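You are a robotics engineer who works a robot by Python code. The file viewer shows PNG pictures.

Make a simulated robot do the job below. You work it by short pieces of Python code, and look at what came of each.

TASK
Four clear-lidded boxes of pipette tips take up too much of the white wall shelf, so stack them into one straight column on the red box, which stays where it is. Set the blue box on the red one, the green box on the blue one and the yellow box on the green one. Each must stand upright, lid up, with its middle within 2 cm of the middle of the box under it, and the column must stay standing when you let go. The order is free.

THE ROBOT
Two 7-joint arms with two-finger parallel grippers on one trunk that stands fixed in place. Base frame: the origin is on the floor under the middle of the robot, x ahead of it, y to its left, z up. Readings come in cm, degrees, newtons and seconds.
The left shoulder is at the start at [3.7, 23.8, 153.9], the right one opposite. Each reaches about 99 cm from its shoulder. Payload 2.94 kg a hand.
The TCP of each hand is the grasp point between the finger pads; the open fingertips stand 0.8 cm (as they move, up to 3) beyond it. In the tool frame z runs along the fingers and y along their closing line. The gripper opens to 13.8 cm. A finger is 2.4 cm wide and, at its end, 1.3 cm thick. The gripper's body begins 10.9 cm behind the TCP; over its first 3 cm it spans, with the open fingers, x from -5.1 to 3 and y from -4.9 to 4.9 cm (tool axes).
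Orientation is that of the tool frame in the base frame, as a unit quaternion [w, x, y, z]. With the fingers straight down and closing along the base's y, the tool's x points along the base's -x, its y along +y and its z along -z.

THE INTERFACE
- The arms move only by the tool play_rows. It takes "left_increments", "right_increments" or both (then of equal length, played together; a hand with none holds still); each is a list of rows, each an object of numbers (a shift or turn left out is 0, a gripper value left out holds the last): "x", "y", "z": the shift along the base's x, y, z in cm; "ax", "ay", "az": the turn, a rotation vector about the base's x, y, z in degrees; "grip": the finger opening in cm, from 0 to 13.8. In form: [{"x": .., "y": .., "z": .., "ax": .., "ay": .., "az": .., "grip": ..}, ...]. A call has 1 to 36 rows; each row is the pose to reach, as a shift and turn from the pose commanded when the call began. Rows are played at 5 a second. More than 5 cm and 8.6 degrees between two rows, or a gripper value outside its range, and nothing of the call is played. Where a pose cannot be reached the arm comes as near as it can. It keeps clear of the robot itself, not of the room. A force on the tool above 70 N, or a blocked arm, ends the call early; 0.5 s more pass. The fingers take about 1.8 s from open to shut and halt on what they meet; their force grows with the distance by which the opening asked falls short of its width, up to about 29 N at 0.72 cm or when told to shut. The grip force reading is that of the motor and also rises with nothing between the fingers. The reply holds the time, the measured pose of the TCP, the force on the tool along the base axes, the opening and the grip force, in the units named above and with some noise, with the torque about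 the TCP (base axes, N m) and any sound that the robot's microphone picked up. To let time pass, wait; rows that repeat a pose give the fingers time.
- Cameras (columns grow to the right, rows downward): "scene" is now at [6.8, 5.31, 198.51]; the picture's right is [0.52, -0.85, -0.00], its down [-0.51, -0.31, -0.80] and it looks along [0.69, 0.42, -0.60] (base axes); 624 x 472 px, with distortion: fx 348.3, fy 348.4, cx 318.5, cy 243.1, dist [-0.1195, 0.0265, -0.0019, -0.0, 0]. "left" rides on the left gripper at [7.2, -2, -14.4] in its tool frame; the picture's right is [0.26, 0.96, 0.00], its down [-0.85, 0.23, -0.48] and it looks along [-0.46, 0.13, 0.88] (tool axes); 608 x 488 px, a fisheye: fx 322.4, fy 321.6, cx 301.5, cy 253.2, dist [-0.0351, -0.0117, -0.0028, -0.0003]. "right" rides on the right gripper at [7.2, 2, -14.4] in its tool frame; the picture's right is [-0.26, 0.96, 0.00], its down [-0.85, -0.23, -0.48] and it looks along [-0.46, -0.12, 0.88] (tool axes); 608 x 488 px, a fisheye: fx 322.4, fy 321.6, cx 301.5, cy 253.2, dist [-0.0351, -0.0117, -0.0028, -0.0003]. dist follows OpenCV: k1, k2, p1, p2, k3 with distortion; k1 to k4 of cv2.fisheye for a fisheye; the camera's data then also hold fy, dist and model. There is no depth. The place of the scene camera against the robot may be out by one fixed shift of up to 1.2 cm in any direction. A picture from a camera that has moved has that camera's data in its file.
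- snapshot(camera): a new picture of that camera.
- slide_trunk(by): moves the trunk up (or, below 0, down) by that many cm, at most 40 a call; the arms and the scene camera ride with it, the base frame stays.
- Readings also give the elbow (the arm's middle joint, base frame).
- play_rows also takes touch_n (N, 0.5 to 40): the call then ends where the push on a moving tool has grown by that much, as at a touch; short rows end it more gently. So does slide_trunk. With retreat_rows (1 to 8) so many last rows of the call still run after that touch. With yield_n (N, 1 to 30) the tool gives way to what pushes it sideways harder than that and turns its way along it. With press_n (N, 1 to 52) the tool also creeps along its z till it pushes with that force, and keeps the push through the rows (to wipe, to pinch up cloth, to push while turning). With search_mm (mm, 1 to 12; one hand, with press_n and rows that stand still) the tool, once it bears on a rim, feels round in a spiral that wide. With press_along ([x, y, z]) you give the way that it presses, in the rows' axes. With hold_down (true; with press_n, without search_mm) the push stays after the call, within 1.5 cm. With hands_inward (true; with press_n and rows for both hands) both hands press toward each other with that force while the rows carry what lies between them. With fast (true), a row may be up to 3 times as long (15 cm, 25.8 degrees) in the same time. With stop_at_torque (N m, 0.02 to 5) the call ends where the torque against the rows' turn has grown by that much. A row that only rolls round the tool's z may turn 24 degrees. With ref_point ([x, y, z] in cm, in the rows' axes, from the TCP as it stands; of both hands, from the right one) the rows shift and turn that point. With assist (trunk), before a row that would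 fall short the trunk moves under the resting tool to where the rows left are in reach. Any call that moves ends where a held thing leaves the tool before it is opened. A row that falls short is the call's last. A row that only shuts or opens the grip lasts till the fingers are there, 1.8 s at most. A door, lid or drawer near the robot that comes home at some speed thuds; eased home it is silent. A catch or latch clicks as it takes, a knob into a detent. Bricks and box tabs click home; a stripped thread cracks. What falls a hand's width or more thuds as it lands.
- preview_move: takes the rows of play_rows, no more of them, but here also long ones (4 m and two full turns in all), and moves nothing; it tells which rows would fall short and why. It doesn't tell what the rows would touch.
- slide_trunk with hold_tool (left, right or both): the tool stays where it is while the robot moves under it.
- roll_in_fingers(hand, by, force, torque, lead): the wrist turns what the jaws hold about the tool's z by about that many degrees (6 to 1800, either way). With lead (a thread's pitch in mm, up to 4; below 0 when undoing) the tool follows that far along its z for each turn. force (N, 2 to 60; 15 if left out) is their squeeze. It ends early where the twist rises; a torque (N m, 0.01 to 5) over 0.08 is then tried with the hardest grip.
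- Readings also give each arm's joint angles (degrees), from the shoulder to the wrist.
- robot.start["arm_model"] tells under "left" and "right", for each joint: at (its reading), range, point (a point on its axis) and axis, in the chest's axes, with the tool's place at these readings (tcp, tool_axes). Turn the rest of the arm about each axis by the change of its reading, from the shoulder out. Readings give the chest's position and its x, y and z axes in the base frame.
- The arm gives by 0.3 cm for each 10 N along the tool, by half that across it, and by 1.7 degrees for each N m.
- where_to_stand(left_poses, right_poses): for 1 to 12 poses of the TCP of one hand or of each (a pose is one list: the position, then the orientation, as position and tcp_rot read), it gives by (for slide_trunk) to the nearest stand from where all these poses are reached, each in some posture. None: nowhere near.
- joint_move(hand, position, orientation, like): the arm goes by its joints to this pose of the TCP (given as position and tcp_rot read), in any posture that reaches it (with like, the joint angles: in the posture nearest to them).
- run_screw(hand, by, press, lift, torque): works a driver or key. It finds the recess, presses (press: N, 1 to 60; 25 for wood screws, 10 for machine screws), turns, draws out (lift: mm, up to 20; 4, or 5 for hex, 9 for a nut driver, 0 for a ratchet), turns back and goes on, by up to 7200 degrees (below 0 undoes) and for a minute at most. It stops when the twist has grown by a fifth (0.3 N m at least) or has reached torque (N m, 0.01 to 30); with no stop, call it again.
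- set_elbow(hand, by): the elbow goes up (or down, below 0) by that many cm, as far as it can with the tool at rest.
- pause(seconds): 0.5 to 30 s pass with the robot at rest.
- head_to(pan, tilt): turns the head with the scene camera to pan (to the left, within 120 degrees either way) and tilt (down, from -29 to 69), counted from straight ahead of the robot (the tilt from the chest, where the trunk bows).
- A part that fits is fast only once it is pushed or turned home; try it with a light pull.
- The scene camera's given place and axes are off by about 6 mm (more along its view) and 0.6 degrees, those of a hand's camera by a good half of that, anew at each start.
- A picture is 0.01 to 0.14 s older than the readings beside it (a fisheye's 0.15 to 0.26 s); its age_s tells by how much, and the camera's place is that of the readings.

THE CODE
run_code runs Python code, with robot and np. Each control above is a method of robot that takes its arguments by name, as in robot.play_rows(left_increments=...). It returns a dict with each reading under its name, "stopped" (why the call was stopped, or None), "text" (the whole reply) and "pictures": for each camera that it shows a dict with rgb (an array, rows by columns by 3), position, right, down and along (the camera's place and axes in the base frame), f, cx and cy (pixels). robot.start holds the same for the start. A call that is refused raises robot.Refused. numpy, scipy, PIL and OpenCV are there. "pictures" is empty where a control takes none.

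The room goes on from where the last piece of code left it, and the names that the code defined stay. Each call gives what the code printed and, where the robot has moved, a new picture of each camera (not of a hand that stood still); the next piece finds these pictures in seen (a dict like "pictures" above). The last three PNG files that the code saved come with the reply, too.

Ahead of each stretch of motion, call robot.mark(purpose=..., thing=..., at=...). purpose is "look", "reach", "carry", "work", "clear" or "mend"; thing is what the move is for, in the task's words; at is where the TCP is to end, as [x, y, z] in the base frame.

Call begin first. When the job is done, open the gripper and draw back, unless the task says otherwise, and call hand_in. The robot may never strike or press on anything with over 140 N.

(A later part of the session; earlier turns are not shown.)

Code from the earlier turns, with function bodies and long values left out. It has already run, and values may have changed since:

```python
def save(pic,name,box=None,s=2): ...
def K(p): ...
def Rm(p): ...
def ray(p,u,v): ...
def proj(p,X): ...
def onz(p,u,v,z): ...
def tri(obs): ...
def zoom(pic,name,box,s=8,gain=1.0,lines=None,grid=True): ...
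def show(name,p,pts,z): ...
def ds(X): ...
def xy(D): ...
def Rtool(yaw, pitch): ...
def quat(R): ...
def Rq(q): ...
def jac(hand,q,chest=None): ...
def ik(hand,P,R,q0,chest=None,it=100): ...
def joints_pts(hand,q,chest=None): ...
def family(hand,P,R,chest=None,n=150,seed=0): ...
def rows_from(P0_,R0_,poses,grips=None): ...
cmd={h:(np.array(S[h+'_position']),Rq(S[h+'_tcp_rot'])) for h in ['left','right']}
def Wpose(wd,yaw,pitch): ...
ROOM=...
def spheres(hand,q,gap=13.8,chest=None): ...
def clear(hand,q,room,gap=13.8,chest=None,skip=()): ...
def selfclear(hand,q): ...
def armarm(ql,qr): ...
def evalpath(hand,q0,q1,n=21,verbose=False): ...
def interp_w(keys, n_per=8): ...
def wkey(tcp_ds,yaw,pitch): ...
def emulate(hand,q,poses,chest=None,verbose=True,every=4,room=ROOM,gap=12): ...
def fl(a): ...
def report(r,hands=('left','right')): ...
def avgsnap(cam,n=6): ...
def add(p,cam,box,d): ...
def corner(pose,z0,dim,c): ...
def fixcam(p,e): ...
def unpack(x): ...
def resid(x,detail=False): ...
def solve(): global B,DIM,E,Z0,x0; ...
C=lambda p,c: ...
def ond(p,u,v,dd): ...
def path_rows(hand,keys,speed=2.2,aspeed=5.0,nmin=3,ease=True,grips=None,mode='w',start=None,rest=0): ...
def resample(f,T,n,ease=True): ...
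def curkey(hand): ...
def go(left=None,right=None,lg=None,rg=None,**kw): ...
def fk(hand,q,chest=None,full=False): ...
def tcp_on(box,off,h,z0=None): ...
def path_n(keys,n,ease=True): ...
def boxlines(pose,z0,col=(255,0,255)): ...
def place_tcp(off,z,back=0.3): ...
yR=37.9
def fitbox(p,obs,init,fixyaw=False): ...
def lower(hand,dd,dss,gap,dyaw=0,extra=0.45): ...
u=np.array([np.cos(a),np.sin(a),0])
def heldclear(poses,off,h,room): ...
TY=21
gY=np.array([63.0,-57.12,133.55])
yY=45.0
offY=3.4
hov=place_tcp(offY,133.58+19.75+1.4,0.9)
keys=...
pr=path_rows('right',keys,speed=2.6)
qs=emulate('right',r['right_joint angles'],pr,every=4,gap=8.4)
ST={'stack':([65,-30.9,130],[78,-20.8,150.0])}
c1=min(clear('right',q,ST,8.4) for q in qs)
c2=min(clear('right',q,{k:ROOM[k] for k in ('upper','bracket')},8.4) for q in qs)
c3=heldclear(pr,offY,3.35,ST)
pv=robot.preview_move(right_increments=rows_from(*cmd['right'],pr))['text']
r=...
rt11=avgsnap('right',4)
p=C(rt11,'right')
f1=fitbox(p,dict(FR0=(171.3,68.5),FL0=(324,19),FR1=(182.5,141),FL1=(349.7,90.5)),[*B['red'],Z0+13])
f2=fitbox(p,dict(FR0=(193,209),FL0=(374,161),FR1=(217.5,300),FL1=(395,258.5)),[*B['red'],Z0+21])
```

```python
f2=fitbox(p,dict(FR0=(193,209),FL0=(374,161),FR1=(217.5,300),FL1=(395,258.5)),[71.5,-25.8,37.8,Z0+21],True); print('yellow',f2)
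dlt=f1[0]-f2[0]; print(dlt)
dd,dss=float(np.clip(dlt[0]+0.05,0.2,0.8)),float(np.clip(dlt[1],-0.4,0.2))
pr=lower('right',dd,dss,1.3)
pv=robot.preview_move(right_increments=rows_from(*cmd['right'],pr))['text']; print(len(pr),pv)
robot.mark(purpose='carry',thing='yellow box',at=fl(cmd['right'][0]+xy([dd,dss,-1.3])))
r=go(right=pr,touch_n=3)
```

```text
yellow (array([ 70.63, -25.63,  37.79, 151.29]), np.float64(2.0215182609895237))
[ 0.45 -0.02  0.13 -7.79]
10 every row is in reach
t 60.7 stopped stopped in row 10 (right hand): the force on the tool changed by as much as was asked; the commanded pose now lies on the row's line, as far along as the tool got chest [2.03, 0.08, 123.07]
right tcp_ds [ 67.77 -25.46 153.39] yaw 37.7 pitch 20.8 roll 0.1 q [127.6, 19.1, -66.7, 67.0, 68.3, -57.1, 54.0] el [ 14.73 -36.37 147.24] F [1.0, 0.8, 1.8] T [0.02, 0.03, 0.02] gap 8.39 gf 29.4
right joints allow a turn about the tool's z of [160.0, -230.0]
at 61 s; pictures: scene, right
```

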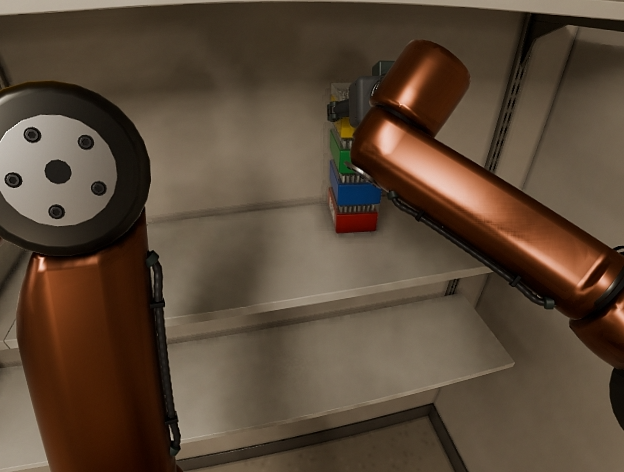

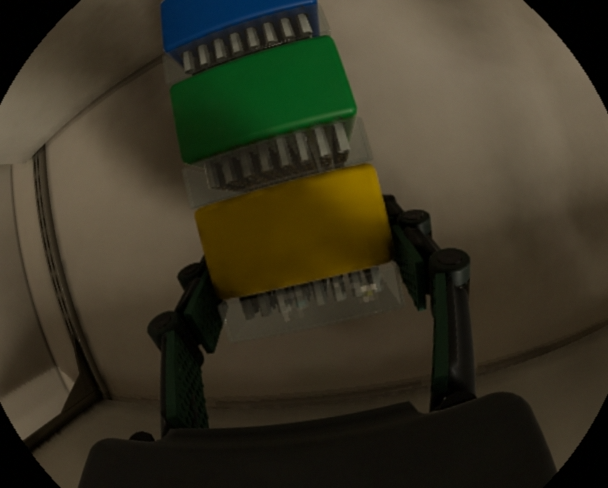

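```python
CH={'p':np.array(r['chest position']),'R':np.array(r['chest axes']).T}
P_=ds(cmd['right'][0])
kR=[curkey('right'),wkey(P_-5*u,37.8,TY),wkey(P_-10*u+[0,0,-0.3],38,TY),wkey([50,-29,150.5],41,TY+1),wkey([45,-40,145],46,TY+3)]
pr=path_rows('right',kR,speed=2.4); print(len(pr),[tuple(np.round(ds(p[0]),1).tolist()) for p in pr[:8]])
qs=emulate('right',r['right_joint angles'],pr,every=6,gap=11.6)
c=min(clear('right',q,ROOM,11.6) for q in qs); print(c,min(armarm(r['left_joint angles'],q) for q in qs))
pv=robot.preview_move(right_increments=rows_from(*cmd['right'],pr))['text']; print(pv)
if pv.startswith('every row') and c[0]>2.5:
    robot.mark(purpose='clear',thing='yellow box',at=fl(pr[-1][0]))
    r=go(right=[cmd['right']],rg=[11.6])
    if r['right_finger_gap']>11:
        r=go(right=pr)
```

```text
19 [(67.5, -25.4, 153.4), (66.6, -25.3, 153.4), (65.1, -25.1, 153.4), (63.0, -24.9, 153.4), (60.7, -24.5, 153.3), (58.4, -24.3, 153.1), (56.4, -24.4, 152.9), (54.4, -25.3, 152.4)]
5 [126  32 -64  91  66 -64  65] e0.0 tcp [ 58. -24. 153.] el [  9. -42. 148.] fe [ 33. -18. 157.] (7.2, 'body', 'upper')
11 [117  50 -59 112  70 -63  63] e0.0 tcp [ 49. -31. 150.] el [ -0. -51. 145.] fe [ 23. -27. 154.] (14.9, 'body', 'upper')
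17 [107  62 -57 116  77 -55  49] e0.0 tcp [ 45. -40. 145.] el [ -7. -55. 141.] fe [ 19. -36. 151.] (16.1, 'elbow', 'side')
(4.6, 'flange', 'upper') (13.2, 'elbow', 'wrist')
every row is in reach
t 61.4 stopped None chest [2.03, 0.08, 123.07]
right tcp_ds [ 67.74 -25.33 153.32] yaw 37.7 pitch 21.0 roll 0.1 q [127.6, 19.0, -66.7, 66.9, 68.3, -57.1, 54.1] el [ 14.71 -36.18 146.92] F [0.2, -0.2, -0.7] T [0.0, 0.0, -0.02] gap 11.59 gf 0.1
right joints allow a turn about the tool's z of [160.0, -230.0]
t 65.7 stopped None chest [2.1, 0.02, 122.94]
right tcp_ds [ 45.1  -39.94 144.93] yaw 45.8 pitch 24.1 roll -0.1 q [106.3, 61.3, -56.2, 116.1, 77.5, -55.4, 49.0] el [ -7.01 -55.74 140.1 ] F [-0.1, 0.1, 0.5] T [0.01, 0.02, -0.03] gap 11.59 gf 0.1
right joints allow a turn about the tool's z of [130.0, -220.0]
at 66 s; pictures: scene, right
```

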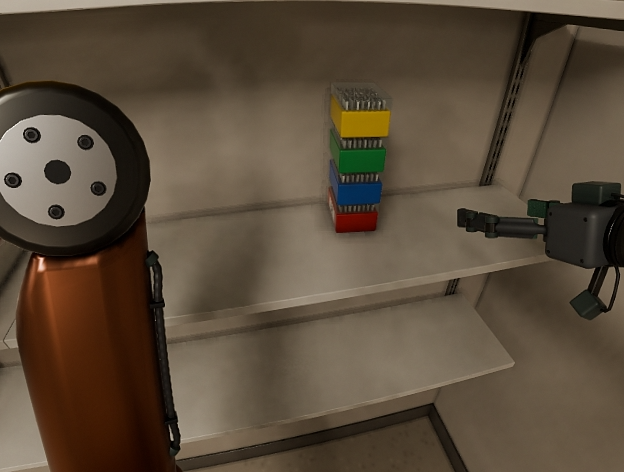

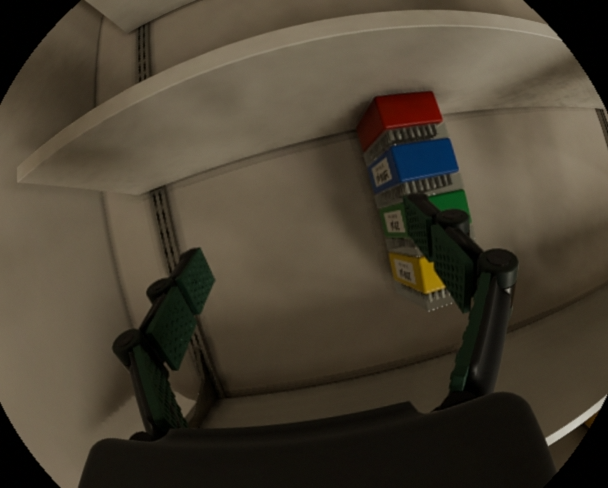

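```python
scF=avgsnap('scene',4); rtF=avgsnap('right',4)
def front(pose,z0):
    L=[]
    for a_,b_ in [('FL0','FR0'),('FL0','FL1'),('FR0','FR1'),('FL1','FR1'),('FR0','BR0'),('BR0','BR1'),('FR1','BR1')]:
        L.append((np.linspace(corner(pose,z0,DIM,a_),corner(pose,z0,DIM,b_),5),(255,0,255)))
    return L
Ls=sum([front(B['red'],Z0+6.58*i) for i in range(4)],[])
zoom(C(scF,'scene'),'a.png',(305,70,415,245),6,1.5,lines=Ls)
zoom(C(rtF,'right'),'b.png',(340,75,500,325),4,1.9,lines=Ls)
```

```text
at 66 s; pictures: a.png, b.png
```

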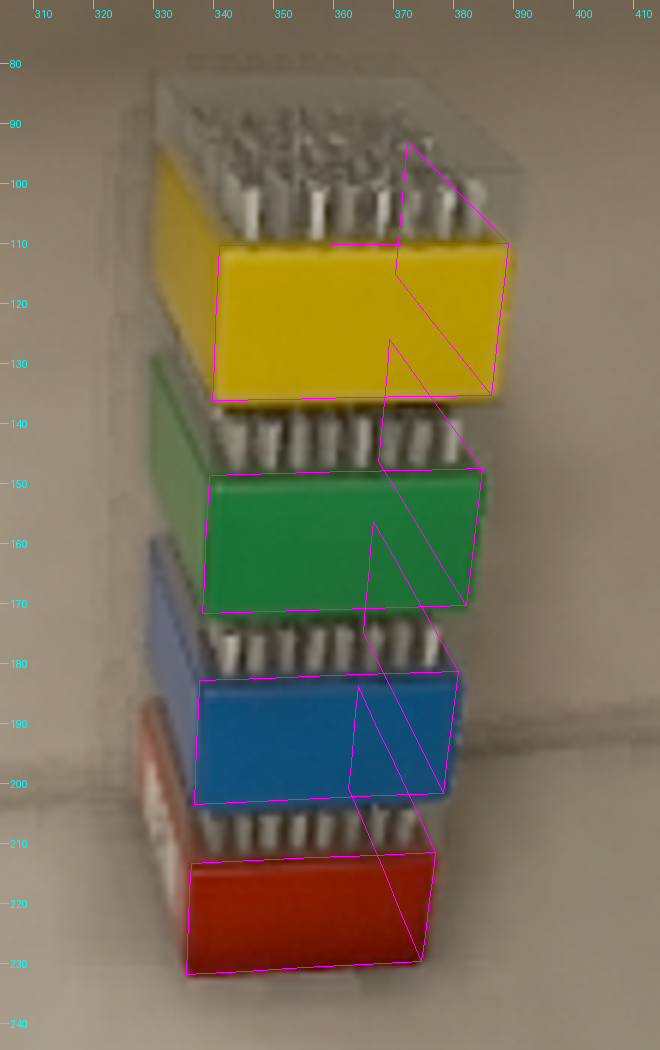

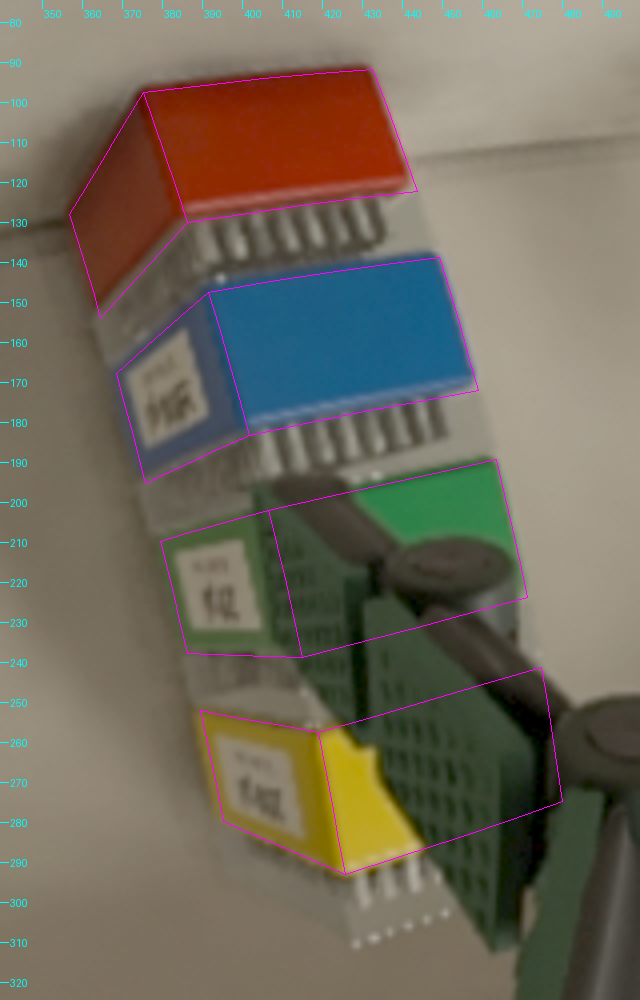

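Request:
hand_in()

```text
Handed in.
```

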